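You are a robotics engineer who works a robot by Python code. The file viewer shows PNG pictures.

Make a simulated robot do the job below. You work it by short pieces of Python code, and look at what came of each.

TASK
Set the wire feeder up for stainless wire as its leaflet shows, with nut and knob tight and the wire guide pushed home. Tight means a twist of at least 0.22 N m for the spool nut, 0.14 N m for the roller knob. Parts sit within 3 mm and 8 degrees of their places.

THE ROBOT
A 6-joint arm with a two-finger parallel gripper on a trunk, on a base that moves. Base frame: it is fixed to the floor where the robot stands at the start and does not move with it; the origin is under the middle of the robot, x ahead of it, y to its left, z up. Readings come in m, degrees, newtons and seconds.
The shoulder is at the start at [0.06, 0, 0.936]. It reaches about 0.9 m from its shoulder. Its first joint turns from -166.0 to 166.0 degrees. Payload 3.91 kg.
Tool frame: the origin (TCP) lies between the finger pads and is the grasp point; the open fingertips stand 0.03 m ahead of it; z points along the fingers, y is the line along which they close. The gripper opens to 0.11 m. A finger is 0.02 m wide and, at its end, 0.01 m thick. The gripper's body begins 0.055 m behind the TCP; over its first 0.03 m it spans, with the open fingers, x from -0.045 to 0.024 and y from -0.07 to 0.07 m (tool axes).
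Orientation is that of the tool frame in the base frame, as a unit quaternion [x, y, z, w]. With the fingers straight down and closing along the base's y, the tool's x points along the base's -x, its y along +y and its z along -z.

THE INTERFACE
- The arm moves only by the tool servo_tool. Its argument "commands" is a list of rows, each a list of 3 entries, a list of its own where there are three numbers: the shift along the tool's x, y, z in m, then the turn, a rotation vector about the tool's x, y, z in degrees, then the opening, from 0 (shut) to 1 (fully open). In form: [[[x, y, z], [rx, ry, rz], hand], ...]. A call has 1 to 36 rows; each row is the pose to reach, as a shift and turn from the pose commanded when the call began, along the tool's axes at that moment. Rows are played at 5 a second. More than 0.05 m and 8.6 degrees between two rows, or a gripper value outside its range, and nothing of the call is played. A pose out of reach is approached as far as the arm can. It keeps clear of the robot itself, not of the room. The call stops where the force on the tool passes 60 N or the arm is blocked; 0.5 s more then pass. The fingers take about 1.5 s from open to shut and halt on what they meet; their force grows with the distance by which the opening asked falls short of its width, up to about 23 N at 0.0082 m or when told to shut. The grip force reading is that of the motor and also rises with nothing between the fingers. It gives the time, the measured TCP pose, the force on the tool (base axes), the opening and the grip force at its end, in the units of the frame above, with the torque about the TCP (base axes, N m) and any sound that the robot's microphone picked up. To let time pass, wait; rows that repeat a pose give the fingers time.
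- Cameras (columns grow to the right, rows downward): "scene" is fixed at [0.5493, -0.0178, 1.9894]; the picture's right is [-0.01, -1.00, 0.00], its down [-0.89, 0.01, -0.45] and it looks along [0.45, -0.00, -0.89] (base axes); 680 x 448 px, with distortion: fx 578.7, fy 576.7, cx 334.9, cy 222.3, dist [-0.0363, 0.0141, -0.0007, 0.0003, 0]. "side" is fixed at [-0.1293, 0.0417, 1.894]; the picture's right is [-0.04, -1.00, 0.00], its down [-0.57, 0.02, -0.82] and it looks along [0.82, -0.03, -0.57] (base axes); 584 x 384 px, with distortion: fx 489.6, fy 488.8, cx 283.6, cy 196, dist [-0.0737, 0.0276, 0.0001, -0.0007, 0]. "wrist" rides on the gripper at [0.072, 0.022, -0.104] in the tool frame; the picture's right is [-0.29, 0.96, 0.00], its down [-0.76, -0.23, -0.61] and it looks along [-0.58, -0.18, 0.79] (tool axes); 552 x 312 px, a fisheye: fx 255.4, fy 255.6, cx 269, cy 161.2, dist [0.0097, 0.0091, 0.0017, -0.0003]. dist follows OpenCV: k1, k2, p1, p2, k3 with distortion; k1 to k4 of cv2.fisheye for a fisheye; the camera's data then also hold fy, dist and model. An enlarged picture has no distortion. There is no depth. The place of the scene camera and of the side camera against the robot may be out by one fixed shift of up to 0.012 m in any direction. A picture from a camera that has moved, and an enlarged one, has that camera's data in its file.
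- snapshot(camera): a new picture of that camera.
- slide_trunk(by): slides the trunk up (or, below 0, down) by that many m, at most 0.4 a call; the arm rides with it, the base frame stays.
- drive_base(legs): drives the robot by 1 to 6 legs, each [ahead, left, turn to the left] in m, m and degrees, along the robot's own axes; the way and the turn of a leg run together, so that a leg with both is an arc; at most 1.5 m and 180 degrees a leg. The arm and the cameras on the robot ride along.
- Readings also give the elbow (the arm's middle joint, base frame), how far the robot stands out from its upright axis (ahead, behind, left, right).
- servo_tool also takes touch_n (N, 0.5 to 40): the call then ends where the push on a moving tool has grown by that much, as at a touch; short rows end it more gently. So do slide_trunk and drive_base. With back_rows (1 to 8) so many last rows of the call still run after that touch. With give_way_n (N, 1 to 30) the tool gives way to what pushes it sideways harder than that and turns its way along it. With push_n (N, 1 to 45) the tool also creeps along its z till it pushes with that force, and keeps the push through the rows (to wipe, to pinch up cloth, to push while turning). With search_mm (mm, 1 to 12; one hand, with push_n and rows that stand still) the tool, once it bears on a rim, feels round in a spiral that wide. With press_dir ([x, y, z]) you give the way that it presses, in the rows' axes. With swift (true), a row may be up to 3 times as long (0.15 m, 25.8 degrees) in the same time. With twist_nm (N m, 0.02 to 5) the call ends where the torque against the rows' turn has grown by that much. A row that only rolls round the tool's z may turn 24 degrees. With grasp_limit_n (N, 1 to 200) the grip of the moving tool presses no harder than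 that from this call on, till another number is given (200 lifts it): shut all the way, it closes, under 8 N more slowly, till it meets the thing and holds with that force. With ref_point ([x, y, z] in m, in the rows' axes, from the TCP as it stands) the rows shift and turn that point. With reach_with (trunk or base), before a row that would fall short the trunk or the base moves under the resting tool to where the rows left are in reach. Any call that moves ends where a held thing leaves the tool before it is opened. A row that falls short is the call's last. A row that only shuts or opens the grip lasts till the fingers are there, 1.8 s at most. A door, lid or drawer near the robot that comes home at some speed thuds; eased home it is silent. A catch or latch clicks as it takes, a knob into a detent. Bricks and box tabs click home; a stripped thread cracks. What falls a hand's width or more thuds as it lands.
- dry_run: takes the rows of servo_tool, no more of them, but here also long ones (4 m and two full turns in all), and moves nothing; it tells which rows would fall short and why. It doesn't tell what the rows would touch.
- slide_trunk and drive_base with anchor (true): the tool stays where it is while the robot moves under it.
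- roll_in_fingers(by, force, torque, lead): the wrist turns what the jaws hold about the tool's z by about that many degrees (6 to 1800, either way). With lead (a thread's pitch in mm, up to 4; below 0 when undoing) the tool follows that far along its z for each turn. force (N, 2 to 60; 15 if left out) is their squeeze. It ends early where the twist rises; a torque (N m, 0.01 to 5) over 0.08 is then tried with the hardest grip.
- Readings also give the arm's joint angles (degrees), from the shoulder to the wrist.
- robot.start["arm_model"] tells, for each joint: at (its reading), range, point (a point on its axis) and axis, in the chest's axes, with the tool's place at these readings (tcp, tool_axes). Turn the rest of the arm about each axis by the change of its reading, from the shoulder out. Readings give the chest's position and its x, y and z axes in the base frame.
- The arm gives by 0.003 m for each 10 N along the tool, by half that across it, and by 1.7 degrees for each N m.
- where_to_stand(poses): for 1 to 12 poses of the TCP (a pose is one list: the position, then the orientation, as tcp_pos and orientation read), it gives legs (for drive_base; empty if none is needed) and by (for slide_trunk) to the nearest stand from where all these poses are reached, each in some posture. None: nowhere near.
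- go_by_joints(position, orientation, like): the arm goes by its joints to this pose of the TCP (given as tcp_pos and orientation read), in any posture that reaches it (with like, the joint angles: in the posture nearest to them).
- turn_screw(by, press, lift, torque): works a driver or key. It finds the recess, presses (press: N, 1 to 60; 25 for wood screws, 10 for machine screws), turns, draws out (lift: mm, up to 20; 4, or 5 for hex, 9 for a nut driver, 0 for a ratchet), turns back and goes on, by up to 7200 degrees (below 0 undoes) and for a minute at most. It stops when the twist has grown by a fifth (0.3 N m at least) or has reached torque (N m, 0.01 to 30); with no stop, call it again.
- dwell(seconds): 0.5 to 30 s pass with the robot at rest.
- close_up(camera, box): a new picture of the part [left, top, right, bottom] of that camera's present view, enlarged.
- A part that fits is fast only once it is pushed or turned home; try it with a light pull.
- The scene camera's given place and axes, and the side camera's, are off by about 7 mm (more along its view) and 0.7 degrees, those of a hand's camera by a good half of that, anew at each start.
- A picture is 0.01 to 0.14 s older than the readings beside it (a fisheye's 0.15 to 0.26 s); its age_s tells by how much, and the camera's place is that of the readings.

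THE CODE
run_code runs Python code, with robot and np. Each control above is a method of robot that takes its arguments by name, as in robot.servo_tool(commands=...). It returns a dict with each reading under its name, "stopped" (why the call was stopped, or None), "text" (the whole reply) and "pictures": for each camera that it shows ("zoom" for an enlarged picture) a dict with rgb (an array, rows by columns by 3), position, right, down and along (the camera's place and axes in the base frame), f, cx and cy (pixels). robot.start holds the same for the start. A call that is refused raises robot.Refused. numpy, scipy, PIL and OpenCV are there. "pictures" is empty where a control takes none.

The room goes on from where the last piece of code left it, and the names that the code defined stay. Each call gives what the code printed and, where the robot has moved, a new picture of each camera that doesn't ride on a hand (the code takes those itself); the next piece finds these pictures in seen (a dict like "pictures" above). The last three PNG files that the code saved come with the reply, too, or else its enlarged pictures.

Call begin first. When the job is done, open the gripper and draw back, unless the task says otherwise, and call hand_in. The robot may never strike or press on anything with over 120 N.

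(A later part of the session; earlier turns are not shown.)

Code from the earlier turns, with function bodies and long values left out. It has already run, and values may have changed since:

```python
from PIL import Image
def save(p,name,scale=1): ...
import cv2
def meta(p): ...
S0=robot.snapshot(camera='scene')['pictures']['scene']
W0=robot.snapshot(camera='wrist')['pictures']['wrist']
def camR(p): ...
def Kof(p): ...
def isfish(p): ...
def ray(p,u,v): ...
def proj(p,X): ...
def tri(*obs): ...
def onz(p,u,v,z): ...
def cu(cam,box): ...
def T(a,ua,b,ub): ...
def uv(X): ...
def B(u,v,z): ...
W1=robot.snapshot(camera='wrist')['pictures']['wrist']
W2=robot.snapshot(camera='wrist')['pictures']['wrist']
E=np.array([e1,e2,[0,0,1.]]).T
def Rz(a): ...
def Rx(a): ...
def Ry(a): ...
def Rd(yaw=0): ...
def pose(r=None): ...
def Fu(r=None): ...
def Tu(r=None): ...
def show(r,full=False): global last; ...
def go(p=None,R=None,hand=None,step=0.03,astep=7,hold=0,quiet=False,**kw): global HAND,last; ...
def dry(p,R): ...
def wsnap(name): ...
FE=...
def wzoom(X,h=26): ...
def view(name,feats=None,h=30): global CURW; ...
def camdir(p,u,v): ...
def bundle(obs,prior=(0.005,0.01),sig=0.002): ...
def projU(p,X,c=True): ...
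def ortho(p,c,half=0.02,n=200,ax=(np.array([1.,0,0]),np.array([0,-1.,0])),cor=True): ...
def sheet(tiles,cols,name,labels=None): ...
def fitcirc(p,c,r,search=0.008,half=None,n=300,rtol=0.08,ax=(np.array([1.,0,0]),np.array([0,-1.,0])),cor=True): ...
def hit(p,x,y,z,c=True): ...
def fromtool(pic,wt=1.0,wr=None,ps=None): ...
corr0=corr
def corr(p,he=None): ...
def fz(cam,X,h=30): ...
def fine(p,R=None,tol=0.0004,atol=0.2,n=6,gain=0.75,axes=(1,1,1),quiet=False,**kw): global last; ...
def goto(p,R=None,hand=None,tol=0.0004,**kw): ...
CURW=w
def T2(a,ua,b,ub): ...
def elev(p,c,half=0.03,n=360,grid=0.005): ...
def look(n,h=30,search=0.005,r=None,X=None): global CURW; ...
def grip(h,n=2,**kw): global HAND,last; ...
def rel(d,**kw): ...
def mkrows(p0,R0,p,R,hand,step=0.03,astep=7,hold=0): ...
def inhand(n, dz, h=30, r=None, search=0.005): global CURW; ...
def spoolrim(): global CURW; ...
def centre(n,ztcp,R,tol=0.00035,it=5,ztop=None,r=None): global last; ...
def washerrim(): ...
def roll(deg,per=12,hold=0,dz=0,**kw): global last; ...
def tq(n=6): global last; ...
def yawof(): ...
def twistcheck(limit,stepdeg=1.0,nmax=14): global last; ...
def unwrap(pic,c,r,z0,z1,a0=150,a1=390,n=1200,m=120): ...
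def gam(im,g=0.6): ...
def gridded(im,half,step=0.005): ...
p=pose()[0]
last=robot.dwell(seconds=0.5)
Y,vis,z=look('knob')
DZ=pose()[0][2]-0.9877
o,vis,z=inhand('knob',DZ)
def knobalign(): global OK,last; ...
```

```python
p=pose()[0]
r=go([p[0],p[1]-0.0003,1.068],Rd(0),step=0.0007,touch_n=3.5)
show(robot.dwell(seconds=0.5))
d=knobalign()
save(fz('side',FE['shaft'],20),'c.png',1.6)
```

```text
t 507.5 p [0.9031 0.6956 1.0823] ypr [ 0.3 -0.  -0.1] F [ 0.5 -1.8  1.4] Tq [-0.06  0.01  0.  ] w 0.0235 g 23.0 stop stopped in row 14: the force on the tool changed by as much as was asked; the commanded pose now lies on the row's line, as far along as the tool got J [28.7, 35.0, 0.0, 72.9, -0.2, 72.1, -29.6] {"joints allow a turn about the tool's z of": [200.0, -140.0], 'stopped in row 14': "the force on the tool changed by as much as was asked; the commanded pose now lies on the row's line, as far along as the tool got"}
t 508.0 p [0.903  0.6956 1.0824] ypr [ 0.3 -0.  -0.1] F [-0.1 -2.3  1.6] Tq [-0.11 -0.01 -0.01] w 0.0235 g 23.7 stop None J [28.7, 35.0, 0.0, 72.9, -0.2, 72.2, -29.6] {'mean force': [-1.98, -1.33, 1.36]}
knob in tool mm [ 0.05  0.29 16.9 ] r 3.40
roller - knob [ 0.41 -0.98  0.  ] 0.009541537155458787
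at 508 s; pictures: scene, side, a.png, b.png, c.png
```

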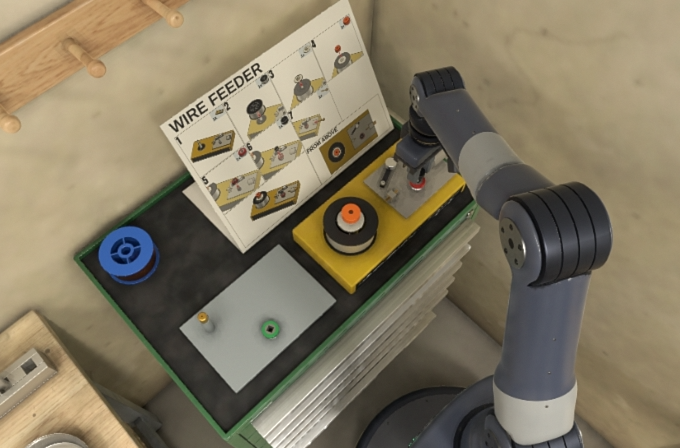

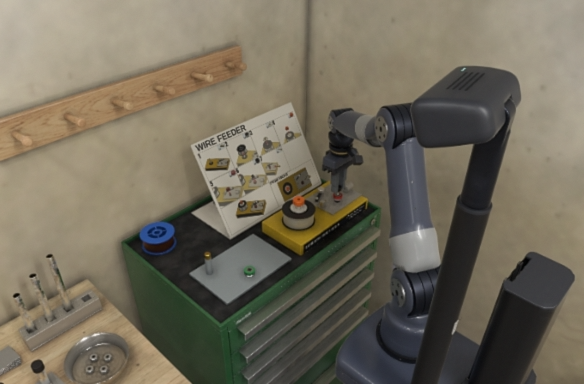

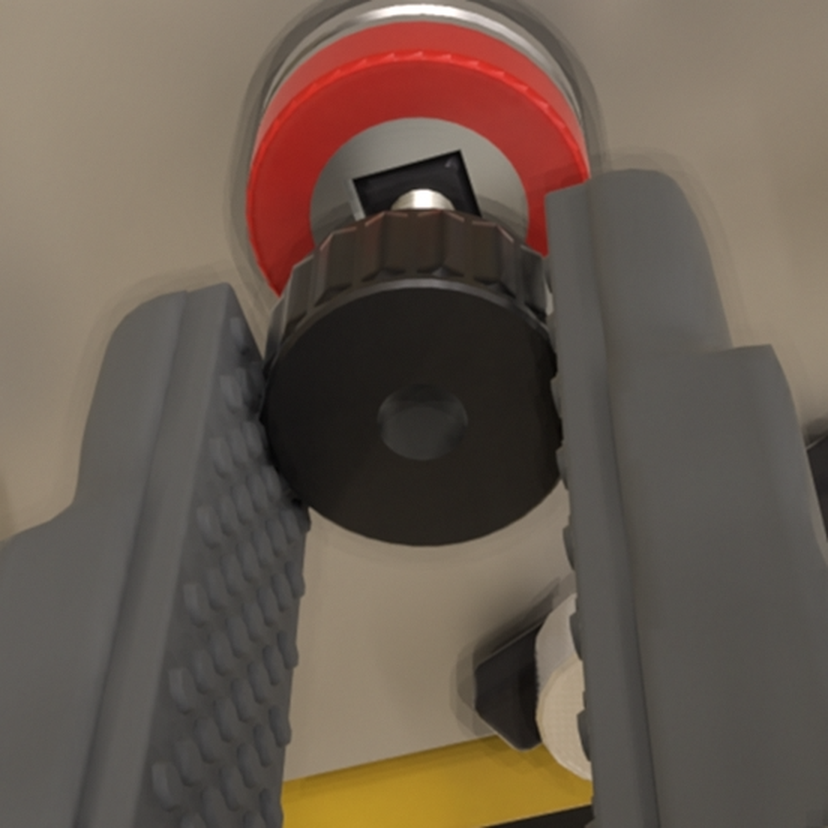

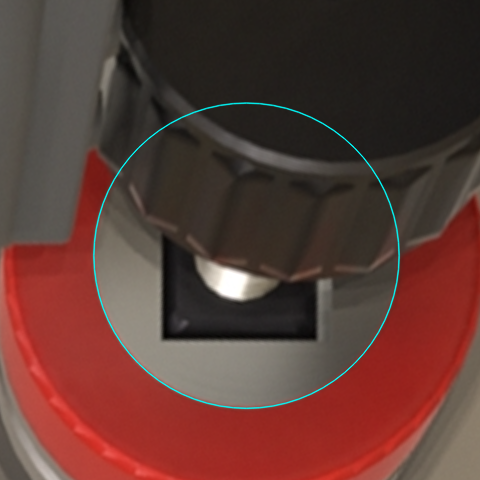

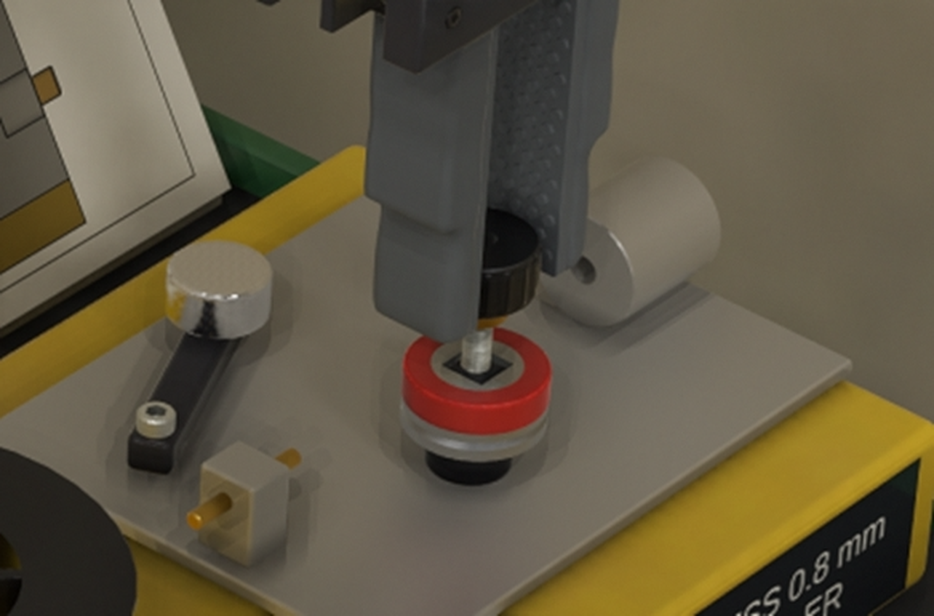

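```python
rel([0,-0.001,0.0005],hold=2)
d=knobalign()
p=pose()[0]
r=go([p[0],p[1],1.068],Rd(0),step=0.0007,touch_n=5)
show(robot.dwell(seconds=0.5))
d=knobalign()
save(fz('side',FE['shaft'],20),'c.png',1.6)
```

```text
t 509.1 p [0.9054 0.6943 1.0828] ypr [0.3 0.  0. ] F [ 0.4  0.9 -0.4] Tq [ 0.01 -0.02  0.03] w 0.0235 g 22.6 stop None J [29.0, 34.7, 0.0, 73.3, -0.1, 72.0, -29.9] {'mean force': [-0.12, -0.13, -0.02], "joints allow a turn about the tool's z of": [200.0, -140.0]}
knob in tool mm [ 0.05  0.27 16.9 ] r 3.39
roller - knob [-0.59  0.39  0.  ] 0.009522740726429384
t 513.6 p [0.9035 0.6949 1.0741] ypr [-0.2  0.   0.1] F [-2.5 -0.6 -1. ] Tq [ 0.1  -0.03  0.  ] w 0.0235 g 23.2 stop stopped in row 18: the force on the tool changed by as much as was asked; the commanded pose now lies on the row's line, as far along as the tool got J [28.9, 35.2, 0.0, 74.0, 0.0, 70.8, -29.4] {"joints allow a turn about the tool's z of": [200.0, -140.0], 'stopped in row 18': "the force on the tool changed by as much as was asked; the commanded pose now lies on the row's line, as far along as the tool got"}
t 514.2 p [0.9035 0.6949 1.0741] ypr [-0.2  0.   0.1] F [-2.8 -0.2 -0.4] Tq [ 0.14 -0.01 -0.02] w 0.0235 g 23.0 stop None J [28.9, 35.2, 0.0, 74.0, 0.0, 70.8, -29.4] {'mean force': [-1.64, 2.1, -0.96]}
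knob in tool mm [ 0.06  0.33 16.9 ] r 3.39
roller - knob [0.33 0.13 0.  ] 0.009487884894722878
at 515 s; pictures: scene, side, a.png, b.png, c.png
```

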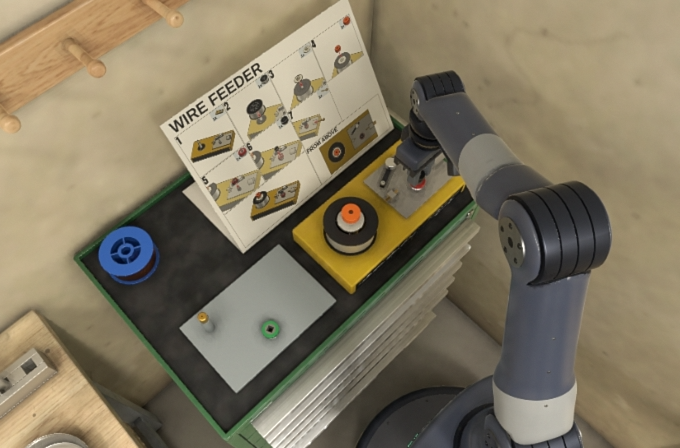

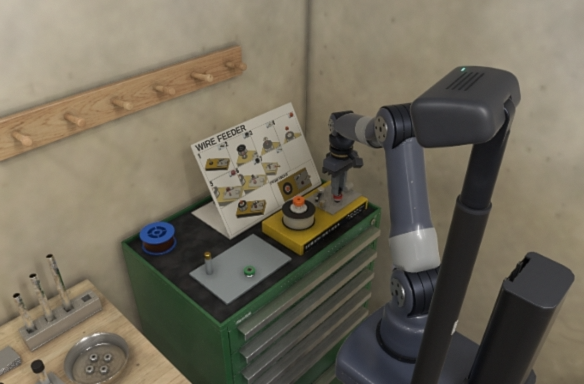

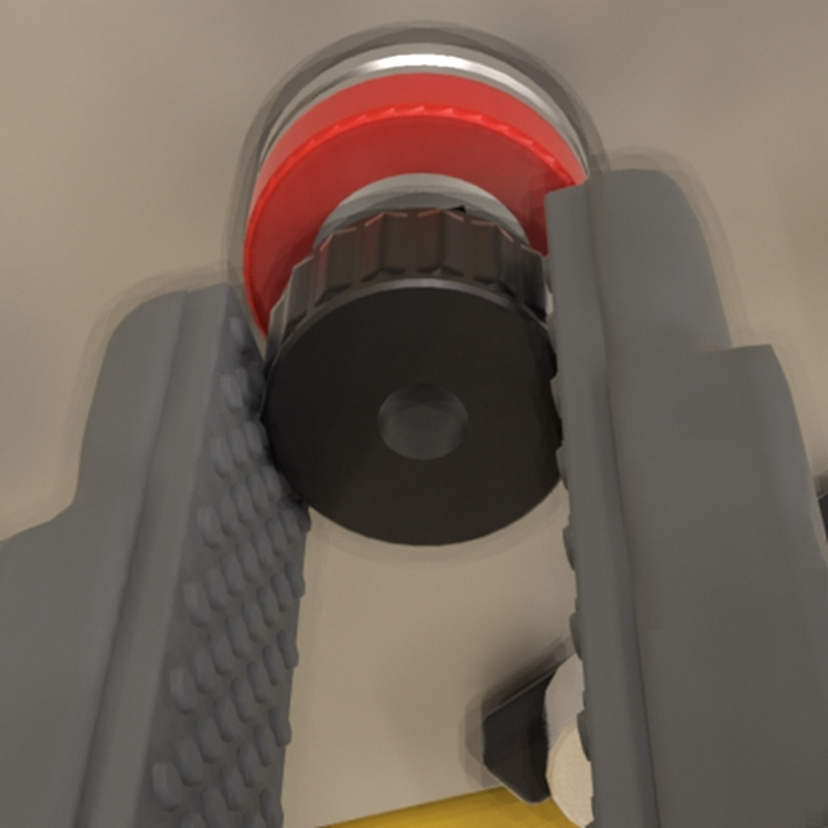

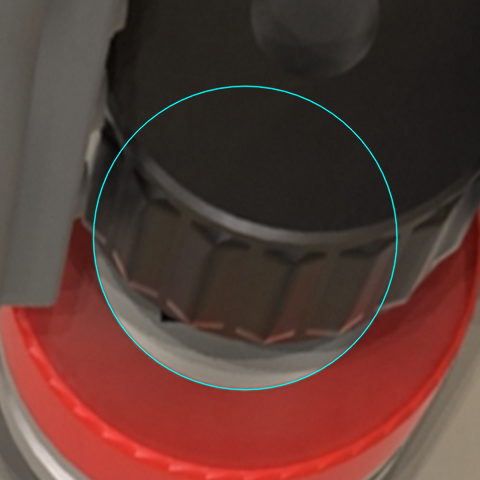

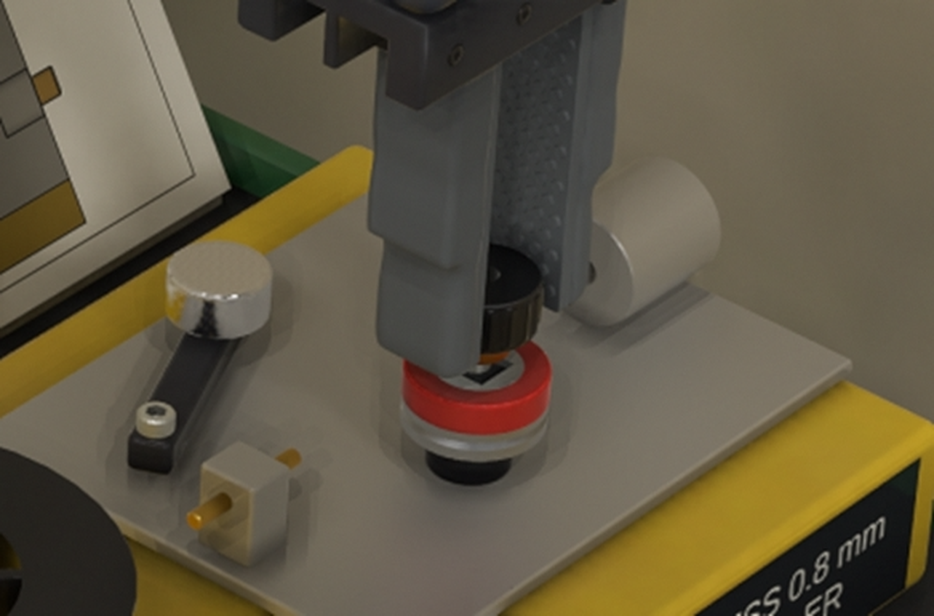

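```python
last=robot.servo_tool(commands=[[[0,0,0],[0,0,0],0]]*6,push_n=4);show(last)
r=roll(170,push_n=4,twist_nm=0.12)
rel([0,0,0.001],hold=1)
grip(0.33,2)
roll(yawof(),per=16)
FE['knob']=np.array([0.9032,0.6949,1.0567])
o,vis,z=centre('knob',1.0735,Rd(0));save(z,'a.png',1.5);show(last)
save(fz('side',FE['shaft'],20),'c.png',1.6)
```

```text
t 516.0 p [0.9035 0.6949 1.0741] ypr [-0.2  0.   0.1] F [-2.2 -0.5  3.6] Tq [0.01 0.06 0.01] w 0.0235 g 23.3 stop None J [28.9, 35.3, 0.0, 73.9, 0.1, 70.8, -29.4] {'mean force': [-1.83, 1.92, 4.07], "joints allow a turn about the tool's z of": [200.0, -140.0]}
t 519.5 p [0.9038 0.695  1.0727] ypr [-170.2    0.2   -0.2] F [-0.9  3.4  5. ] Tq [0.11 0.14 0.01] w 0.0235 g 22.6 stop None J [28.9, 35.2, 0.0, 74.1, 0.1, 70.4, 140.7] {"joints allow a turn about the tool's z of": [30.0, -310.0]}
t 519.9 p [0.9037 0.6951 1.0727] ypr [-170.3    0.1   -0.1] F [-1.4  2.2  0.4] Tq [ 0.13  0.12 -0.03] w 0.0235 g 23.0 stop None J [28.8, 35.2, 0.0, 74.1, 0.0, 70.5, 140.8] {"joints allow a turn about the tool's z of": [30.0, -310.0]}
t 520.7 p [0.904  0.6952 1.0736] ypr [-170.3    0.1   -0.1] F [0.5 0.2 1.1] Tq [-0.01 -0.01  0.  ] w 0.0358 g 0.1 stop None J [28.9, 35.4, 0.0, 73.9, 0.0, 70.6, 140.8] {'mean force': [0.26, 0.51, 0.29], "joints allow a turn about the tool's z of": [30.0, -310.0]}
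t 523.3 p [0.9044 0.6956 1.0719] ypr [0.2 0.  0.1] F [-0.2 -0.2  0.5] Tq [-0.    0.01 -0.03] w 0.0358 g 0.0 stop None J [29.0, 35.5, 0.0, 74.0, 0.1, 70.6, -29.9] {"joints allow a turn about the tool's z of": [200.0, -140.0]}
knob seen-known mm [0.2 0.1 0. ] r 3.4
  in tool [ 0.69  0.87 15.1 ] z 1.0718
knob seen-known mm [ 0.5 -1.3  0. ] r 3.4
  in tool [ 1.22  0.42 15.8 ] z 1.0725
knob seen-known mm [ 1.  -0.6  0. ] r 3.4
  in tool [ 0.27  0.48 16.7 ] z 1.0734
t 525.8 p [0.9047 0.6946 1.0734] ypr [-0.1  0.   0. ] F [ 0.4 -1.5 -0.5] Tq [-0.01 -0.    0.02] w 0.0358 g 0.0 stop None J [28.9, 35.2, 0.0, 74.0, 0.1, 70.8, -29.6] {'mean force': [0.19, 0.04, 0.08]}
at 526 s; pictures: scene, side, a.png, c.png
```

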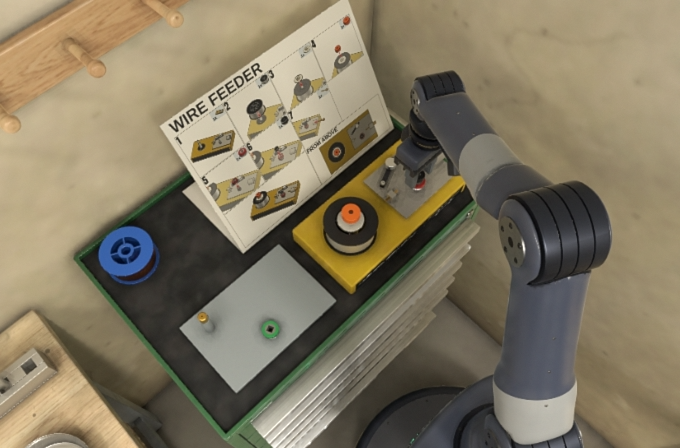

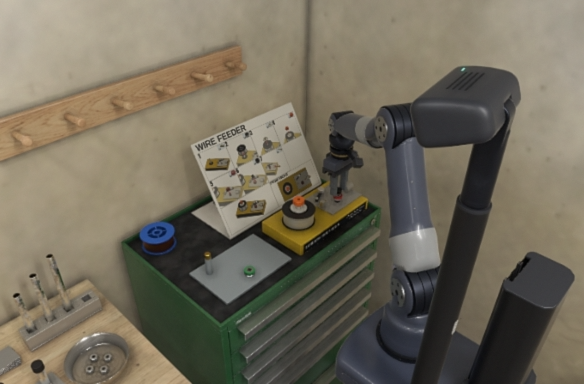

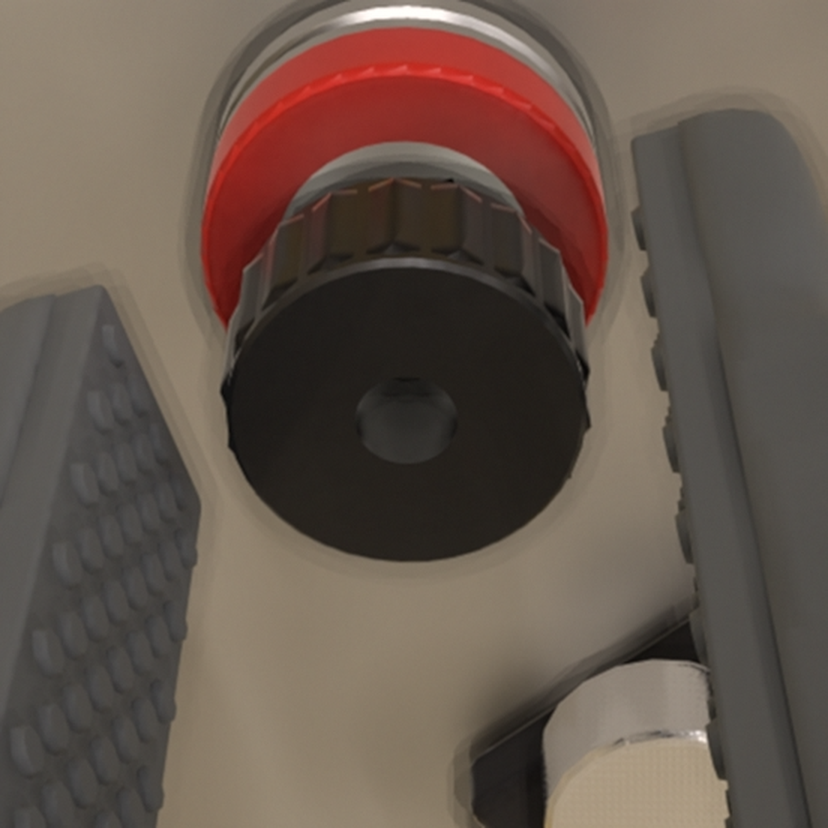

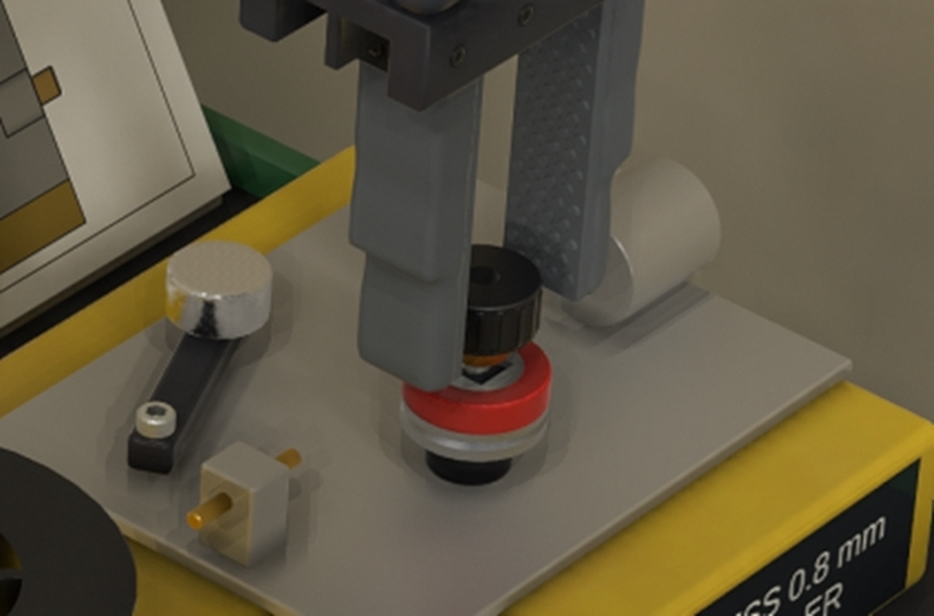

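```python
grip(0,2)
r=robot.roll_in_fingers(by=1080,force=15,torque=0.2,lead=1.0);show(r,1);HAND=r['width']/0.11
save(fz('side',FE['shaft'],20),'c.png',1.6)
```

```text
t 526.8 p [0.9046 0.6947 1.0739] ypr [-0.1 -0.1  0.1] F [-1.4 -0.   0.5] Tq [-0.01  0.04  0.01] w 0.0229 g 22.4 stop None J [29.0, 35.3, 0.0, 73.8, 0.2, 71.0, -29.7] {'mean force': [-1.37, 1.01, 0.07], "joints allow a turn about the tool's z of": [200.0, -140.0]}
clock: 584.7
tcp_pos: [1.1292, -0.1641, 1.0721]
orientation: [0.928, 0.374, 0.003, -0.004]
force: [-0.5, 0.5, 0.6]
mean force: [0.31, 0.44, -0.32]
ft_torque: [0.03, 0.0, 0.02]
width: 0.0369
grasp_force: 0.1
joint angles: [29.1, 35.1, 0.0, 74.3, 0.6, 70.2, 150.3]
elbow: [0.8297, -0.2436, 1.416]
trunk travel left (down, up): [-0.544, 0.046]
robot x, y, heading: [0.6077, -0.3311, 43.5]
stands out: [0.591, 0.296, 0.296, 0.296]
chest position: [0.6072, -0.3309, 1.1035]
chest axes: [[0.7258, 0.6879, -0.0007], [-0.6879, 0.7258, 0.0001], [0.0006, 0.0004, 1.0]]
fingers rolled: 1080.0
strokes: 7
t 584.7 p [0.9042 0.696  1.0721] ypr [179.8   0.5   0.3] F [-0.7 -0.   0.6] Tq [0.02 0.02 0.02] w 0.0369 g 0.1 stop None J [29.1, 35.1, 0.0, 74.3, 0.6, 70.2, 150.3] {'mean force': [0.31, 0.44, -0.32], 'fingers rolled': 1080.0, 'strokes': 7}
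at 585 s; pictures: scene, side, c.png
```

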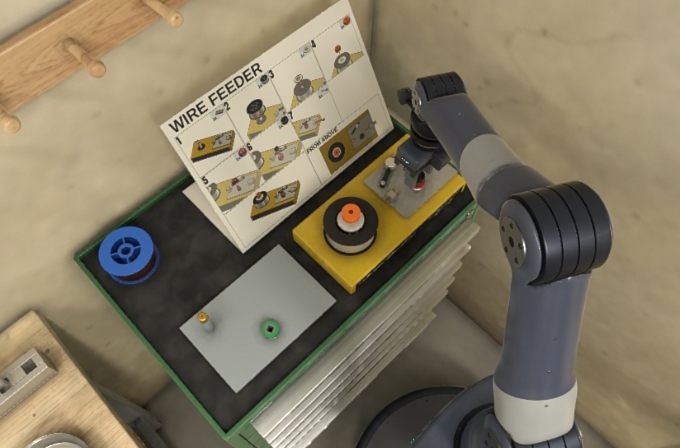

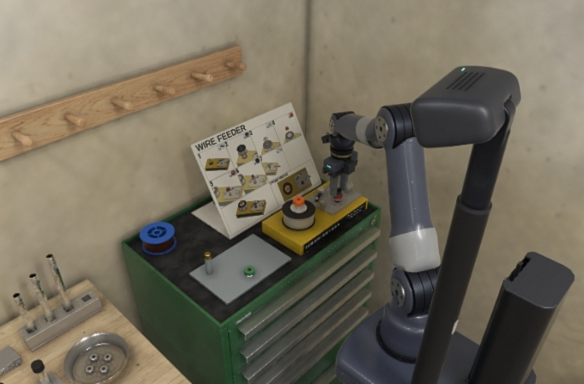

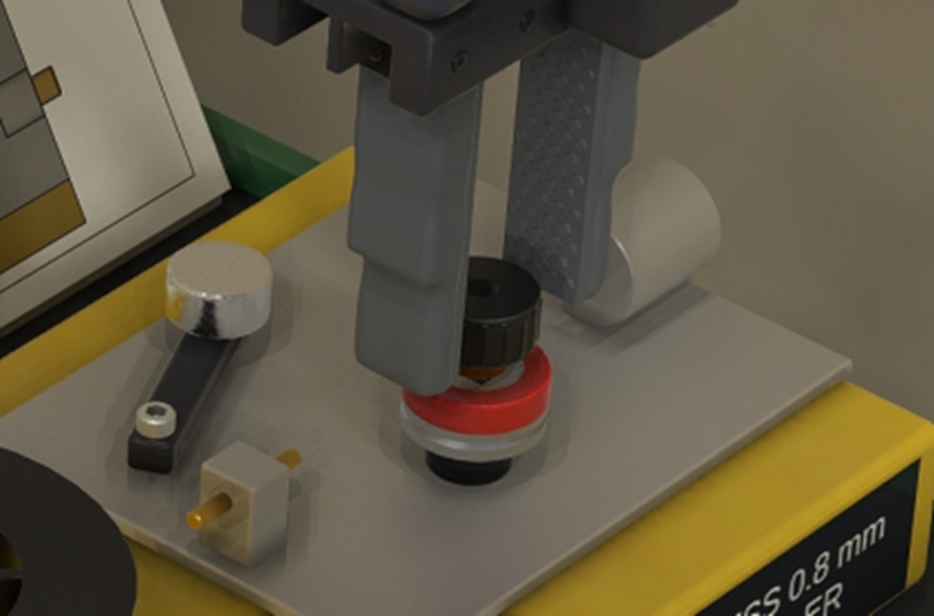

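```python
roll(-180,per=16)
fine([0.9038,0.695,1.0705],Rd(0),n=3)
FE['knob']=np.array([0.9035,0.6949,1.0537])
o,vis,z=centre('knob',1.0702,Rd(0))
grip(0,2)
r=robot.roll_in_fingers(by=1080,force=15,torque=0.2,lead=1.0);show(r,1);HAND=r['width']/0.11
save(fz('side',FE['shaft'],20),'c.png',1.6)
```

```text
t 587.5 p [0.9041 0.696  1.0718] ypr [0.3 0.4 0.3] F [-0.3  0.1  0.5] Tq [-0.01 -0.01  0.02] w 0.0369 g 0.0 stop None J [29.1, 35.2, 0.0, 74.3, 0.5, 70.3, -30.1] {"joints allow a turn about the tool's z of": [200.0, -140.0]}
t 589.4 p [0.9027 0.6946 1.0707] ypr [-0.1  0.1 -0.1] F [-0.9 -0.7  0.2] Tq [-0.03 -0.    0.  ] w 0.0369 g 0.1 stop None J [28.9, 35.3, 0.0, 74.3, 0.0, 70.3, -29.5] {"joints allow a turn about the tool's z of": [200.0, -140.0]}
knob seen-known mm [-1.2 -0.4  0. ] r 3.4
  in tool [ 0.21  0.28 17.  ] z 1.0707
t 590.6 p [0.9033 0.694  1.07  ] ypr [-0.2 -0.1  0. ] F [-0.1 -2.1 -0.4] Tq [-0.02 -0.01 -0.02] w 0.0226 g 23.4 stop None J [28.9, 35.4, 0.0, 74.3, -0.1, 70.3, -29.4] {'mean force': [-0.7, -0.29, -0.1], "joints allow a turn about the tool's z of": [200.0, -140.0]}
clock: 610.9
tcp_pos: [1.1274, -0.1641, 1.0707]
orientation: [-0.255, 0.967, -0.003, -0.001]
force: [0.2, -0.4, 0.3]
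mean force: [0.2, -0.36, -0.42]
ft_torque: [-0.01, -0.01, 0.0]
width: 0.0356
grasp_force: 0.0
joint angles: [28.7, 35.5, 0.0, 74.2, -0.4, 70.4, -14.7]
elbow: [0.8309, -0.2446, 1.416]
trunk travel left (down, up): [-0.543, 0.047]
robot x, y, heading: [0.6077, -0.3311, 43.5]
stands out: [0.546, 0.296, 0.296, 0.298]
chest position: [0.6072, -0.3308, 1.1035]
chest axes: [[0.7257, 0.688, -0.0007], [-0.688, 0.7257, 0.0001], [0.0006, 0.0004, 1.0]]
fingers rolled: 184.0
strokes: 4
stopped: the twist at the wrist rose to the torque asked for
t 610.9 p [0.903  0.6947 1.0707] ypr [-14.6  -0.3  -0.2] F [ 0.4 -0.1  0.3] Tq [ 0.   -0.01  0.  ] w 0.0356 g 0.0 stop the twist at the wrist rose to the torque asked for J [28.7, 35.5, 0.0, 74.2, -0.4, 70.4, -14.7] {'mean force': [0.2, -0.36, -0.42], 'fingers rolled': 184.0, 'strokes': 4}
at 611 s; pictures: scene, side, c.png
```

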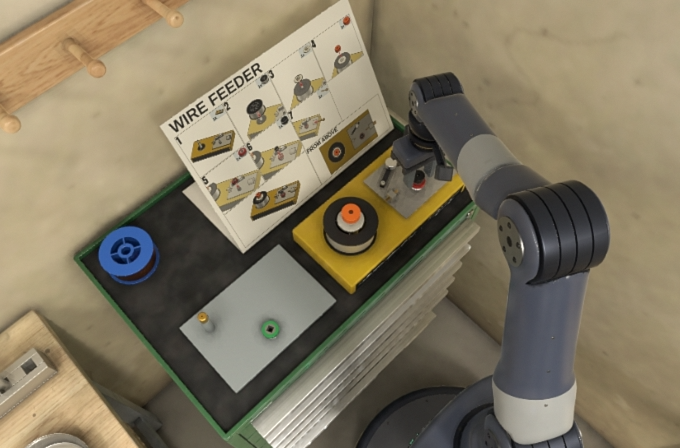

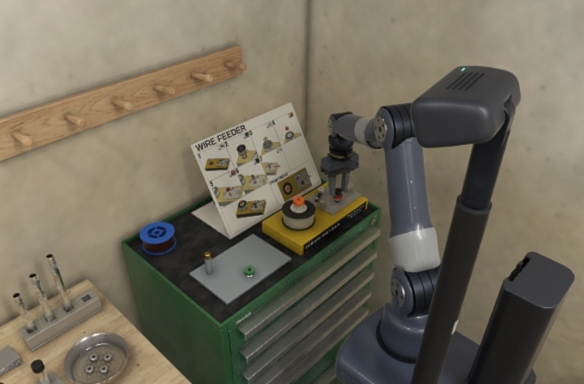

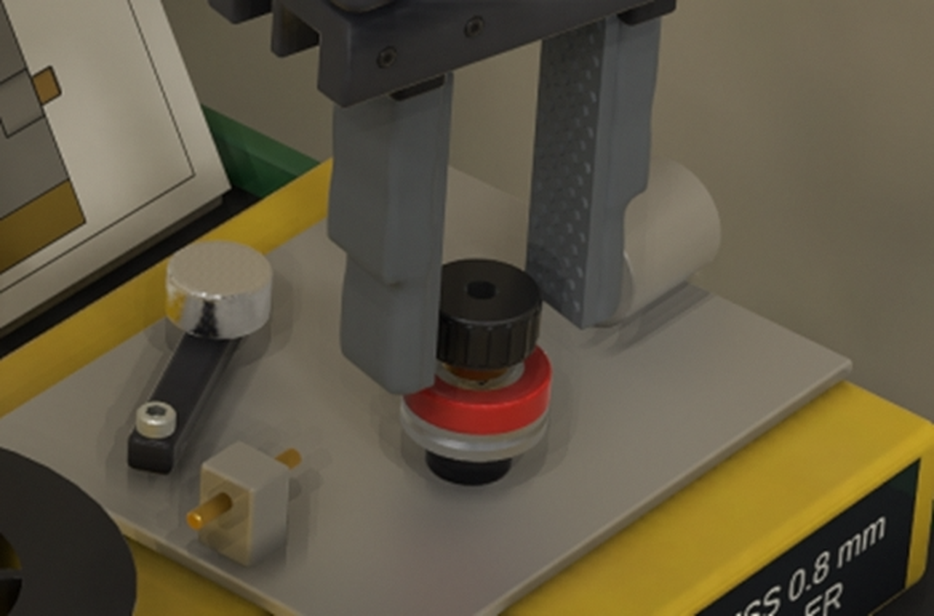

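```python
FE['knob']=np.array([0.9035,0.6949,1.053])
o,vis,z=centre('knob',1.0698,Rd(-14.6))
for k in range(2):
    grip(0,3);print(tq(4))
    y0=yawof()
    r=roll(8,per=0.25,twist_nm=0.2);print('turned',y0-yawof(),r.get('sound'))
    grip(0.33,2)
```

```text
knob seen-known mm [-0.5 -0.   0. ] r 3.4
  in tool [-0.24  0.1  17.7 ] z 1.0707
t 612.6 p [0.903  0.6946 1.0711] ypr [-14.6  -0.3  -0.3] F [ 0.9 -1.1 -0.4] Tq [ 0.   -0.01 -0.05] w 0.0223 g 22.6 stop None J [28.7, 35.4, 0.0, 74.2, -0.4, 70.5, -14.5] {'mean force': [0.81, -1.3, 0.1], "joints allow a turn about the tool's z of": [180.0, -150.0]}
(np.float64(-0.0225), np.float64(0.016393596310755005))
t 615.9 p [0.9029 0.6945 1.0711] ypr [-14.7  -0.3  -0.3] F [ 2.8 -0.5 -0.1] Tq [-0.01 -0.01  0.03] w 0.0223 g 23.0 stop stopped in row 5: the torque grew by the amount asked; the commanded pose is now the measured one J [28.6, 35.4, 0.0, 74.2, -0.5, 70.5, -14.4] {"joints allow a turn about the tool's z of": [180.0, -150.0], 'stopped in row 5': 'the torque grew by the amount asked; the commanded pose is now the measured one'}
turned 0.11082503142657885 None
t 616.7 p [0.9027 0.6947 1.071 ] ypr [-14.7  -0.6  -0.3] F [-0.1 -0.9 -0.2] Tq [-0.04  0.05  0.01] w 0.0366 g 0.0 stop None J [28.6, 35.5, 0.0, 74.1, -0.5, 70.6, -14.4] {'mean force': [0.58, -0.54, -0.53], "joints allow a turn about the tool's z of": [180.0, -150.0]}
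t 617.9 p [0.9035 0.6956 1.0711] ypr [-14.8  -0.6  -0.4] F [2.  0.2 1.3] Tq [-0.01 -0.06 -0.04] w 0.0223 g 23.2 stop None J [28.6, 35.5, 0.0, 74.1, -0.6, 70.6, -14.2] {'mean force': [0.82, -0.79, 0.58], "joints allow a turn about the tool's z of": [180.0, -150.0]}
(np.float64(-0.0275), np.float64(0.021650635094610966))
t 621.7 p [0.9034 0.6956 1.0711] ypr [-15.5  -0.6  -0.4] F [2.9 0.3 0.5] Tq [ 0.01 -0.04  0.  ] w 0.0223 g 22.9 stop stopped in row 5: the torque grew by the amount asked; the commanded pose is now the measured one J [28.5, 35.5, 0.0, 74.1, -0.7, 70.7, -13.6] {"joints allow a turn about the tool's z of": [180.0, -150.0], 'stopped in row 5': 'the torque grew by the amount asked; the commanded pose is now the measured one'}
turned 0.7231999419969206 None
t 622.4 p [0.9032 0.6958 1.0709] ypr [-15.5  -0.6  -0.4] F [ 0.6 -0.3  0.7] Tq [-0.02 -0.04  0.03] w 0.0363 g 0.2 stop None J [28.5, 35.5, 0.0, 74.0, -0.7, 70.7, -13.6] {'mean force': [0.16, -0.44, -0.28], "joints allow a turn about the tool's z of": [180.0, -150.0]}
at 622 s; pictures: scene, side, 796_zoom.png
```

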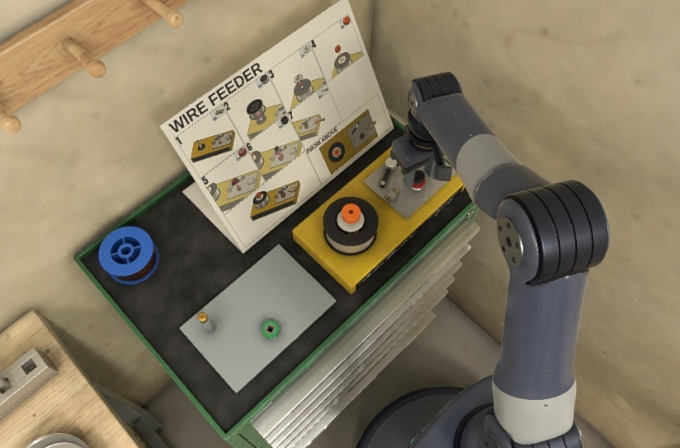

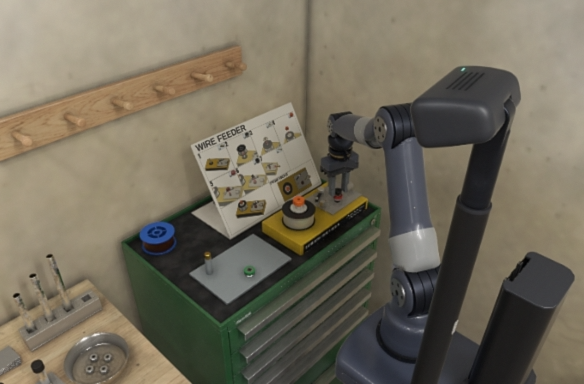

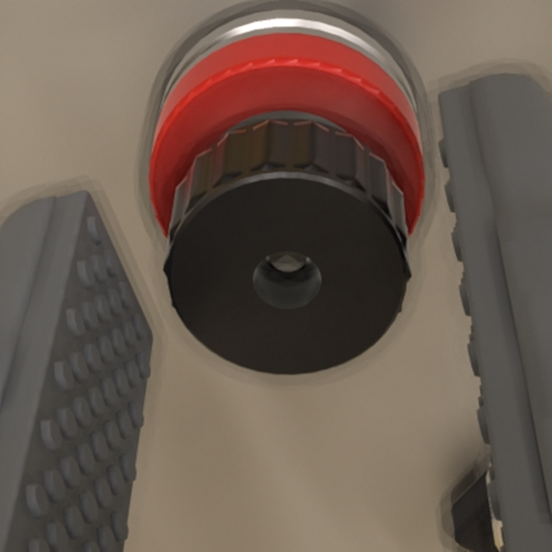

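```python
grip(0,3);print(tq(4))
y0=yawof()
r=roll(15,per=0.5,twist_nm=0.24);print('turned',y0-yawof(),r.get('sound'))
grip(0.36,2)
go([0.9035,0.695,1.12],Rd(-10),step=0.008)
save(fz('side',FE['shaft'],20),'c.png',1.6)
```

```text
t 623.6 p [0.9034 0.6956 1.0714] ypr [-15.5  -0.8  -0.5] F [ 1.5 -0.3  0.2] Tq [-0.06 -0.02  0.  ] w 0.0227 g 22.7 stop None J [28.5, 35.5, 0.0, 74.0, -0.8, 70.9, -13.5] {'mean force': [0.77, -1.39, 0.09], "joints allow a turn about the tool's z of": [180.0, -150.0]}
(np.float64(0.004999999999999999), np.float64(0.011180339887498949))
t 626.9 p [0.9035 0.6957 1.0714] ypr [-16.1  -1.   -0.3] F [-0.4 -1.4  1.6] Tq [-0.01 -0.    0.05] w 0.0227 g 22.8 stop stopped in row 4: the torque grew by the amount asked; the commanded pose is now the measured one J [28.5, 35.7, 0.0, 73.7, -0.9, 71.2, -12.9] {"joints allow a turn about the tool's z of": [180.0, -160.0], 'stopped in row 4': 'the torque grew by the amount asked; the commanded pose is now the measured one'}
turned 0.5838845784109097 None
t 627.6 p [0.9036 0.6961 1.0711] ypr [-16.1  -1.   -0.3] F [-0.1  0.1  0.2] Tq [-0.01  0.01  0.  ] w 0.0392 g 0.1 stop None J [28.5, 35.7, 0.0, 73.7, -0.9, 71.2, -12.9] {'mean force': [-0.35, -0.28, 0.75], "joints allow a turn about the tool's z of": [180.0, -160.0]}
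t 630.1 p [0.9041 0.694  1.1199] ypr [-10.   -0.1  -0.2] F [-0.3 -0.3  0. ] Tq [0.01 0.   0.01] w 0.0392 g 0.1 stop None J [28.8, 32.5, 0.0, 69.7, -0.2, 77.8, -19.5] {"joints allow a turn about the tool's z of": [190.0, -150.0]}
at 630 s; pictures: scene, side, c.png
```

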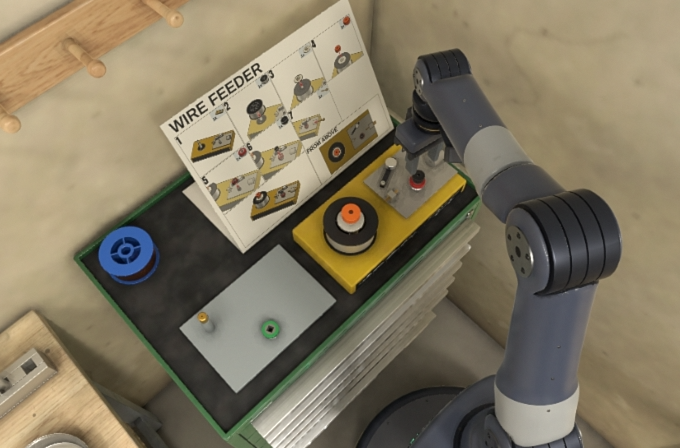

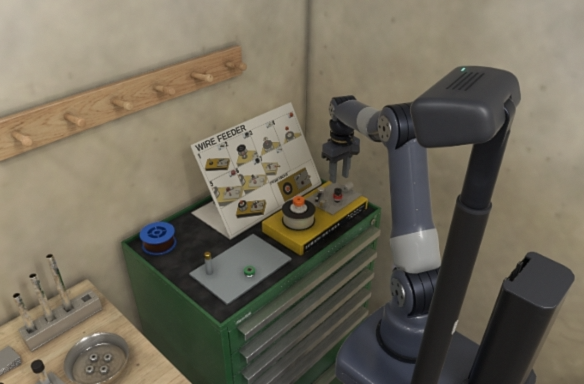

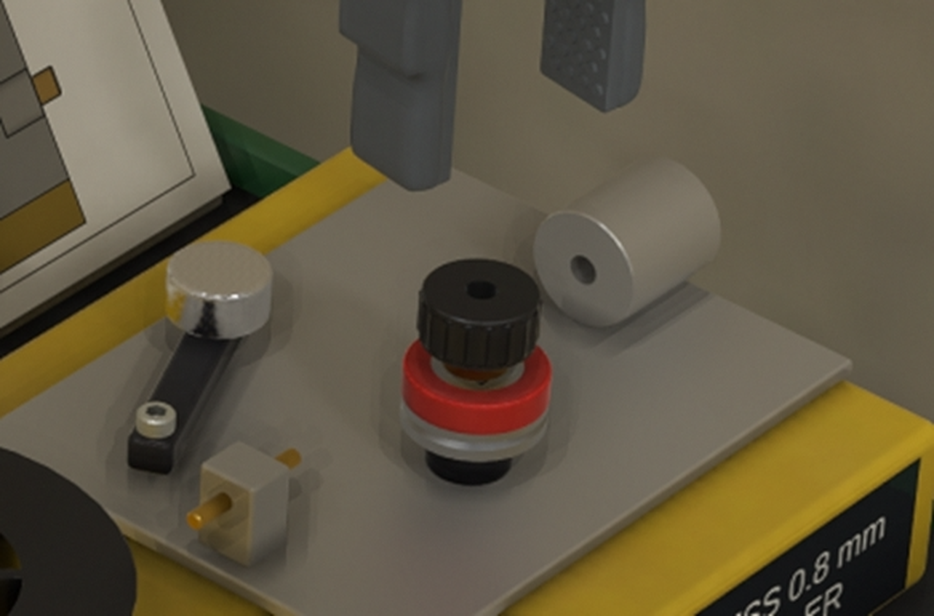

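```python
for n,p,px in [('s',corr(S0),(449,298)),('s',corr(S0),(630,447)),('s',corr(S0),(540,373)),('w0',corr0(W0),(142,103)),('w0',corr0(W0),(278,163)),('w1',corr0(W1),(180,31)),('w1',corr0(W1),(320,97)),('w2',corr0(W2),(205,2)),('w2',corr0(W2),(220,44))]:
    print(n,E.T@onz(p,*px,0))
go([0.95,0.70,1.14],Rd(45));go([0.985,0.69,1.11],Rd(90),hand=0.6,step=0.015);last=robot.dwell(seconds=0.5)
CURW=wsnap('s1');save(CURW,'a.png',2)
ZS1=wzoom(np.array([0.992,0.709,1.025]),28);save(ZS1,'b.png',1.5)
```

```text
s [1.1756 0.6109 0.    ]
s [ 1.2073 -0.1344  0.    ]
s [1.1921 0.2167 0.    ]
w0 [ 1.1693 -0.2488  0.    ]
w0 [1.1686 0.6833 0.    ]
w1 [ 1.1782 -0.1896  0.    ]
w1 [1.1603 0.7477 0.    ]
w2 [1.1751 0.4012 0.    ]
w2 [1.185  0.6624 0.    ]
t 633.1 p [0.9503 0.6994 1.1408] ypr [45.   0.5  0.1] F [ 0.1 -0.1  0.1] Tq [-0.03 -0.01  0.02] w 0.0392 g 0.0 stop None J [33.1, 36.1, 0.0, 60.6, 0.2, 82.9, -78.9] {"joints allow a turn about the tool's z of": [250.0, -90.0]}
t 635.8 p [0.9839 0.6907 1.1083] ypr [90.1 -0.  -0.3] F [ 0.4 -1.1  0.7] Tq [-0.01 -0.01  0.01] w 0.0663 g 0.1 stop None J [36.5, 39.5, 0.0, 60.8, -0.2, 79.7, -127.2] {"joints allow a turn about the tool's z of": [300.0, -40.0]}
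at 636 s; pictures: scene, side, a.png, b.png
```

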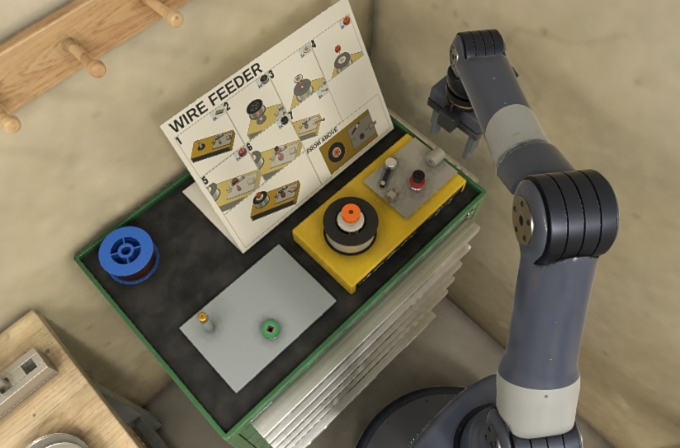

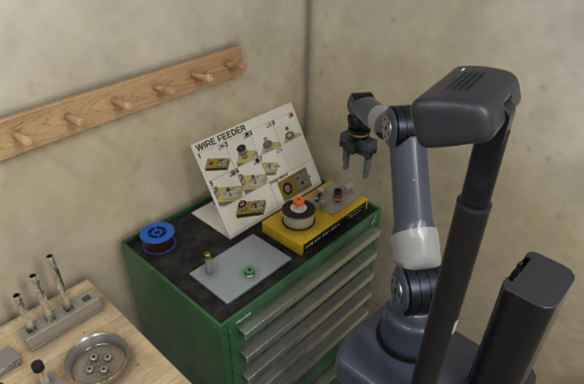

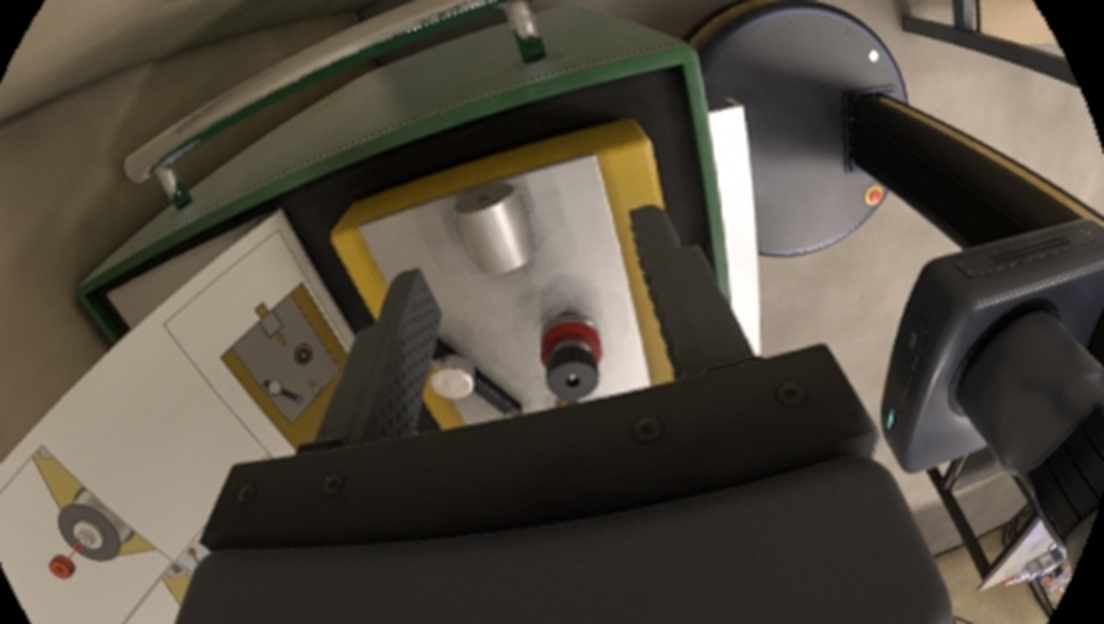

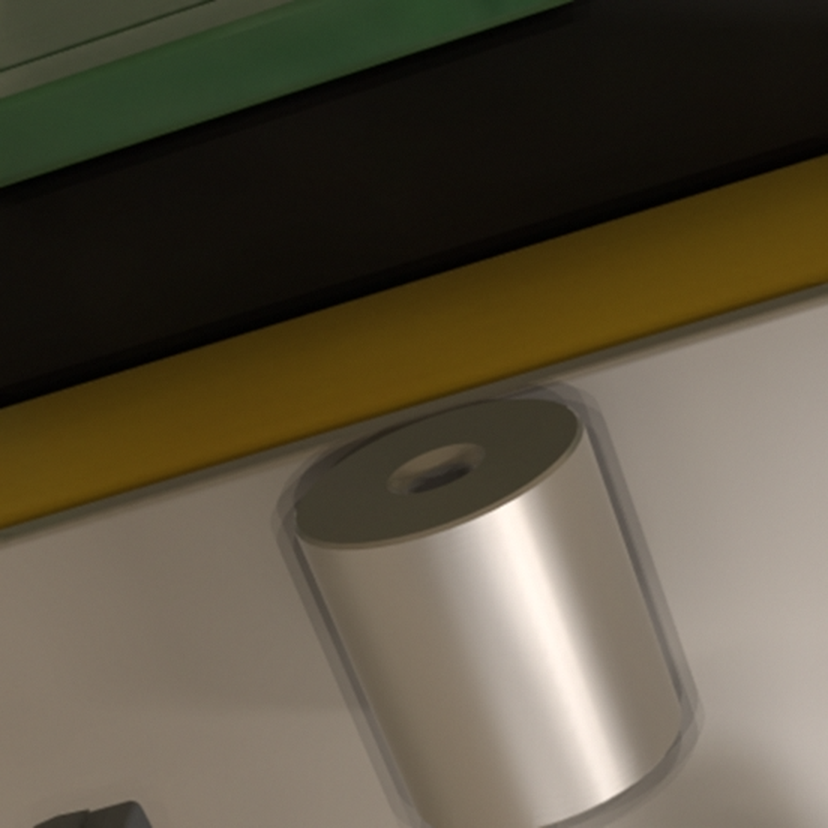

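```python
p,R=pose()
Xc=p+R@np.array([0.087,0.029,-0.122])
go([0.90,0.66,1.16],Rd(0));go([0.90,0.66,1.16],Rd(-90));last=robot.dwell(seconds=0.5)
p,R=pose();PC=(p,R);Xc=p+R@np.array([0.085,0.027,-0.118])
zc1=fz('scene',Xc,30);zc2=fz('side',Xc,20)
def mark(z,pts,col=(255,0,0),im=None):
    im=z['rgb'].copy() if im is None else im
    for X in pts:
        c=projU(z,X);cv2.circle(im,(int(round(c[0])),int(round(c[1]))),2,col,-1)
    return im
pts=[p+R@np.array([x,0.027,zz]) for x in(0.07,0.08,0.09,0.10,0.11) for zz in(-0.10,-0.12,-0.14)]
Image.fromarray(gam(mark(zc1,pts),0.7)).resize((1020,674)).save('a.png');Image.fromarray(gam(mark(zc2,pts),0.7)).resize((1020,674)).save('b.png')
WV=[]
for pp in ([0.98,0.62,1.16],[0.98,0.72,1.16],[1.03,0.68,1.20]):
    go(pp,Ry(-20)@Rd(-90));last=robot.dwell(seconds=0.5);CURW=wsnap('w');z=cu('wrist',[170,0,380,175]);z['pose']=pose();WV.append((CURW,z))
Image.fromarray(np.hstack([w[1]['rgb'] for w in WV])).save('c.png')
```

```text
t 639.9 p [0.8994 0.6593 1.1607] ypr [ 0.1 -0.2  0.1] F [-0.3  0.3  0.1] Tq [-0.01 -0.01 -0.04] w 0.0663 g 0.2 stop None J [30.6, 26.1, 0.0, 72.0, 0.0, 82.0, -31.4] {"joints allow a turn about the tool's z of": [200.0, -140.0]}
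t 643.6 p [0.8997 0.6592 1.1603] ypr [-90.   -0.1  -0. ] F [-1.  -0.7  0.4] Tq [0.01 0.03 0.01] w 0.0663 g 0.1 stop None J [30.6, 26.1, 0.0, 72.1, -0.1, 81.9, 58.8] {"joints allow a turn about the tool's z of": [110.0, -230.0]}
t 645.7 p [0.9814 0.6229 1.1585] ypr [-90.    0.1 -19.6] F [-0.7  0.3 -0.1] Tq [-0.01 -0.01  0.  ] w 0.0663 g 0.0 stop None J [34.7, 22.7, 0.0, 79.1, -17.1, 67.4, 59.8] {"joints allow a turn about the tool's z of": [110.0, -230.0]}
t 648.1 p [0.9788 0.7175 1.1611] ypr [-89.9  -0.1 -20.2] F [0.7 0.2 0.4] Tq [-0.04 -0.01  0.03] w 0.0663 g 0.0 stop None J [28.1, 35.2, 0.0, 60.8, -18.3, 74.8, 64.6] {"joints allow a turn about the tool's z of": [100.0, -230.0]}
t 650.5 p [1.0315 0.6804 1.1994] ypr [-89.9   0.  -20.1] F [-0.9  0.1 -0.6] Tq [-0.01  0.03  0.  ] w 0.0663 g 0.1 stop None J [35.2, 33.5, 0.0, 56.6, -16.6, 78.3, 55.8] {"joints allow a turn about the tool's z of": [110.0, -220.0]}
at 651 s; pictures: scene, side, a.png, b.png, c.png
```

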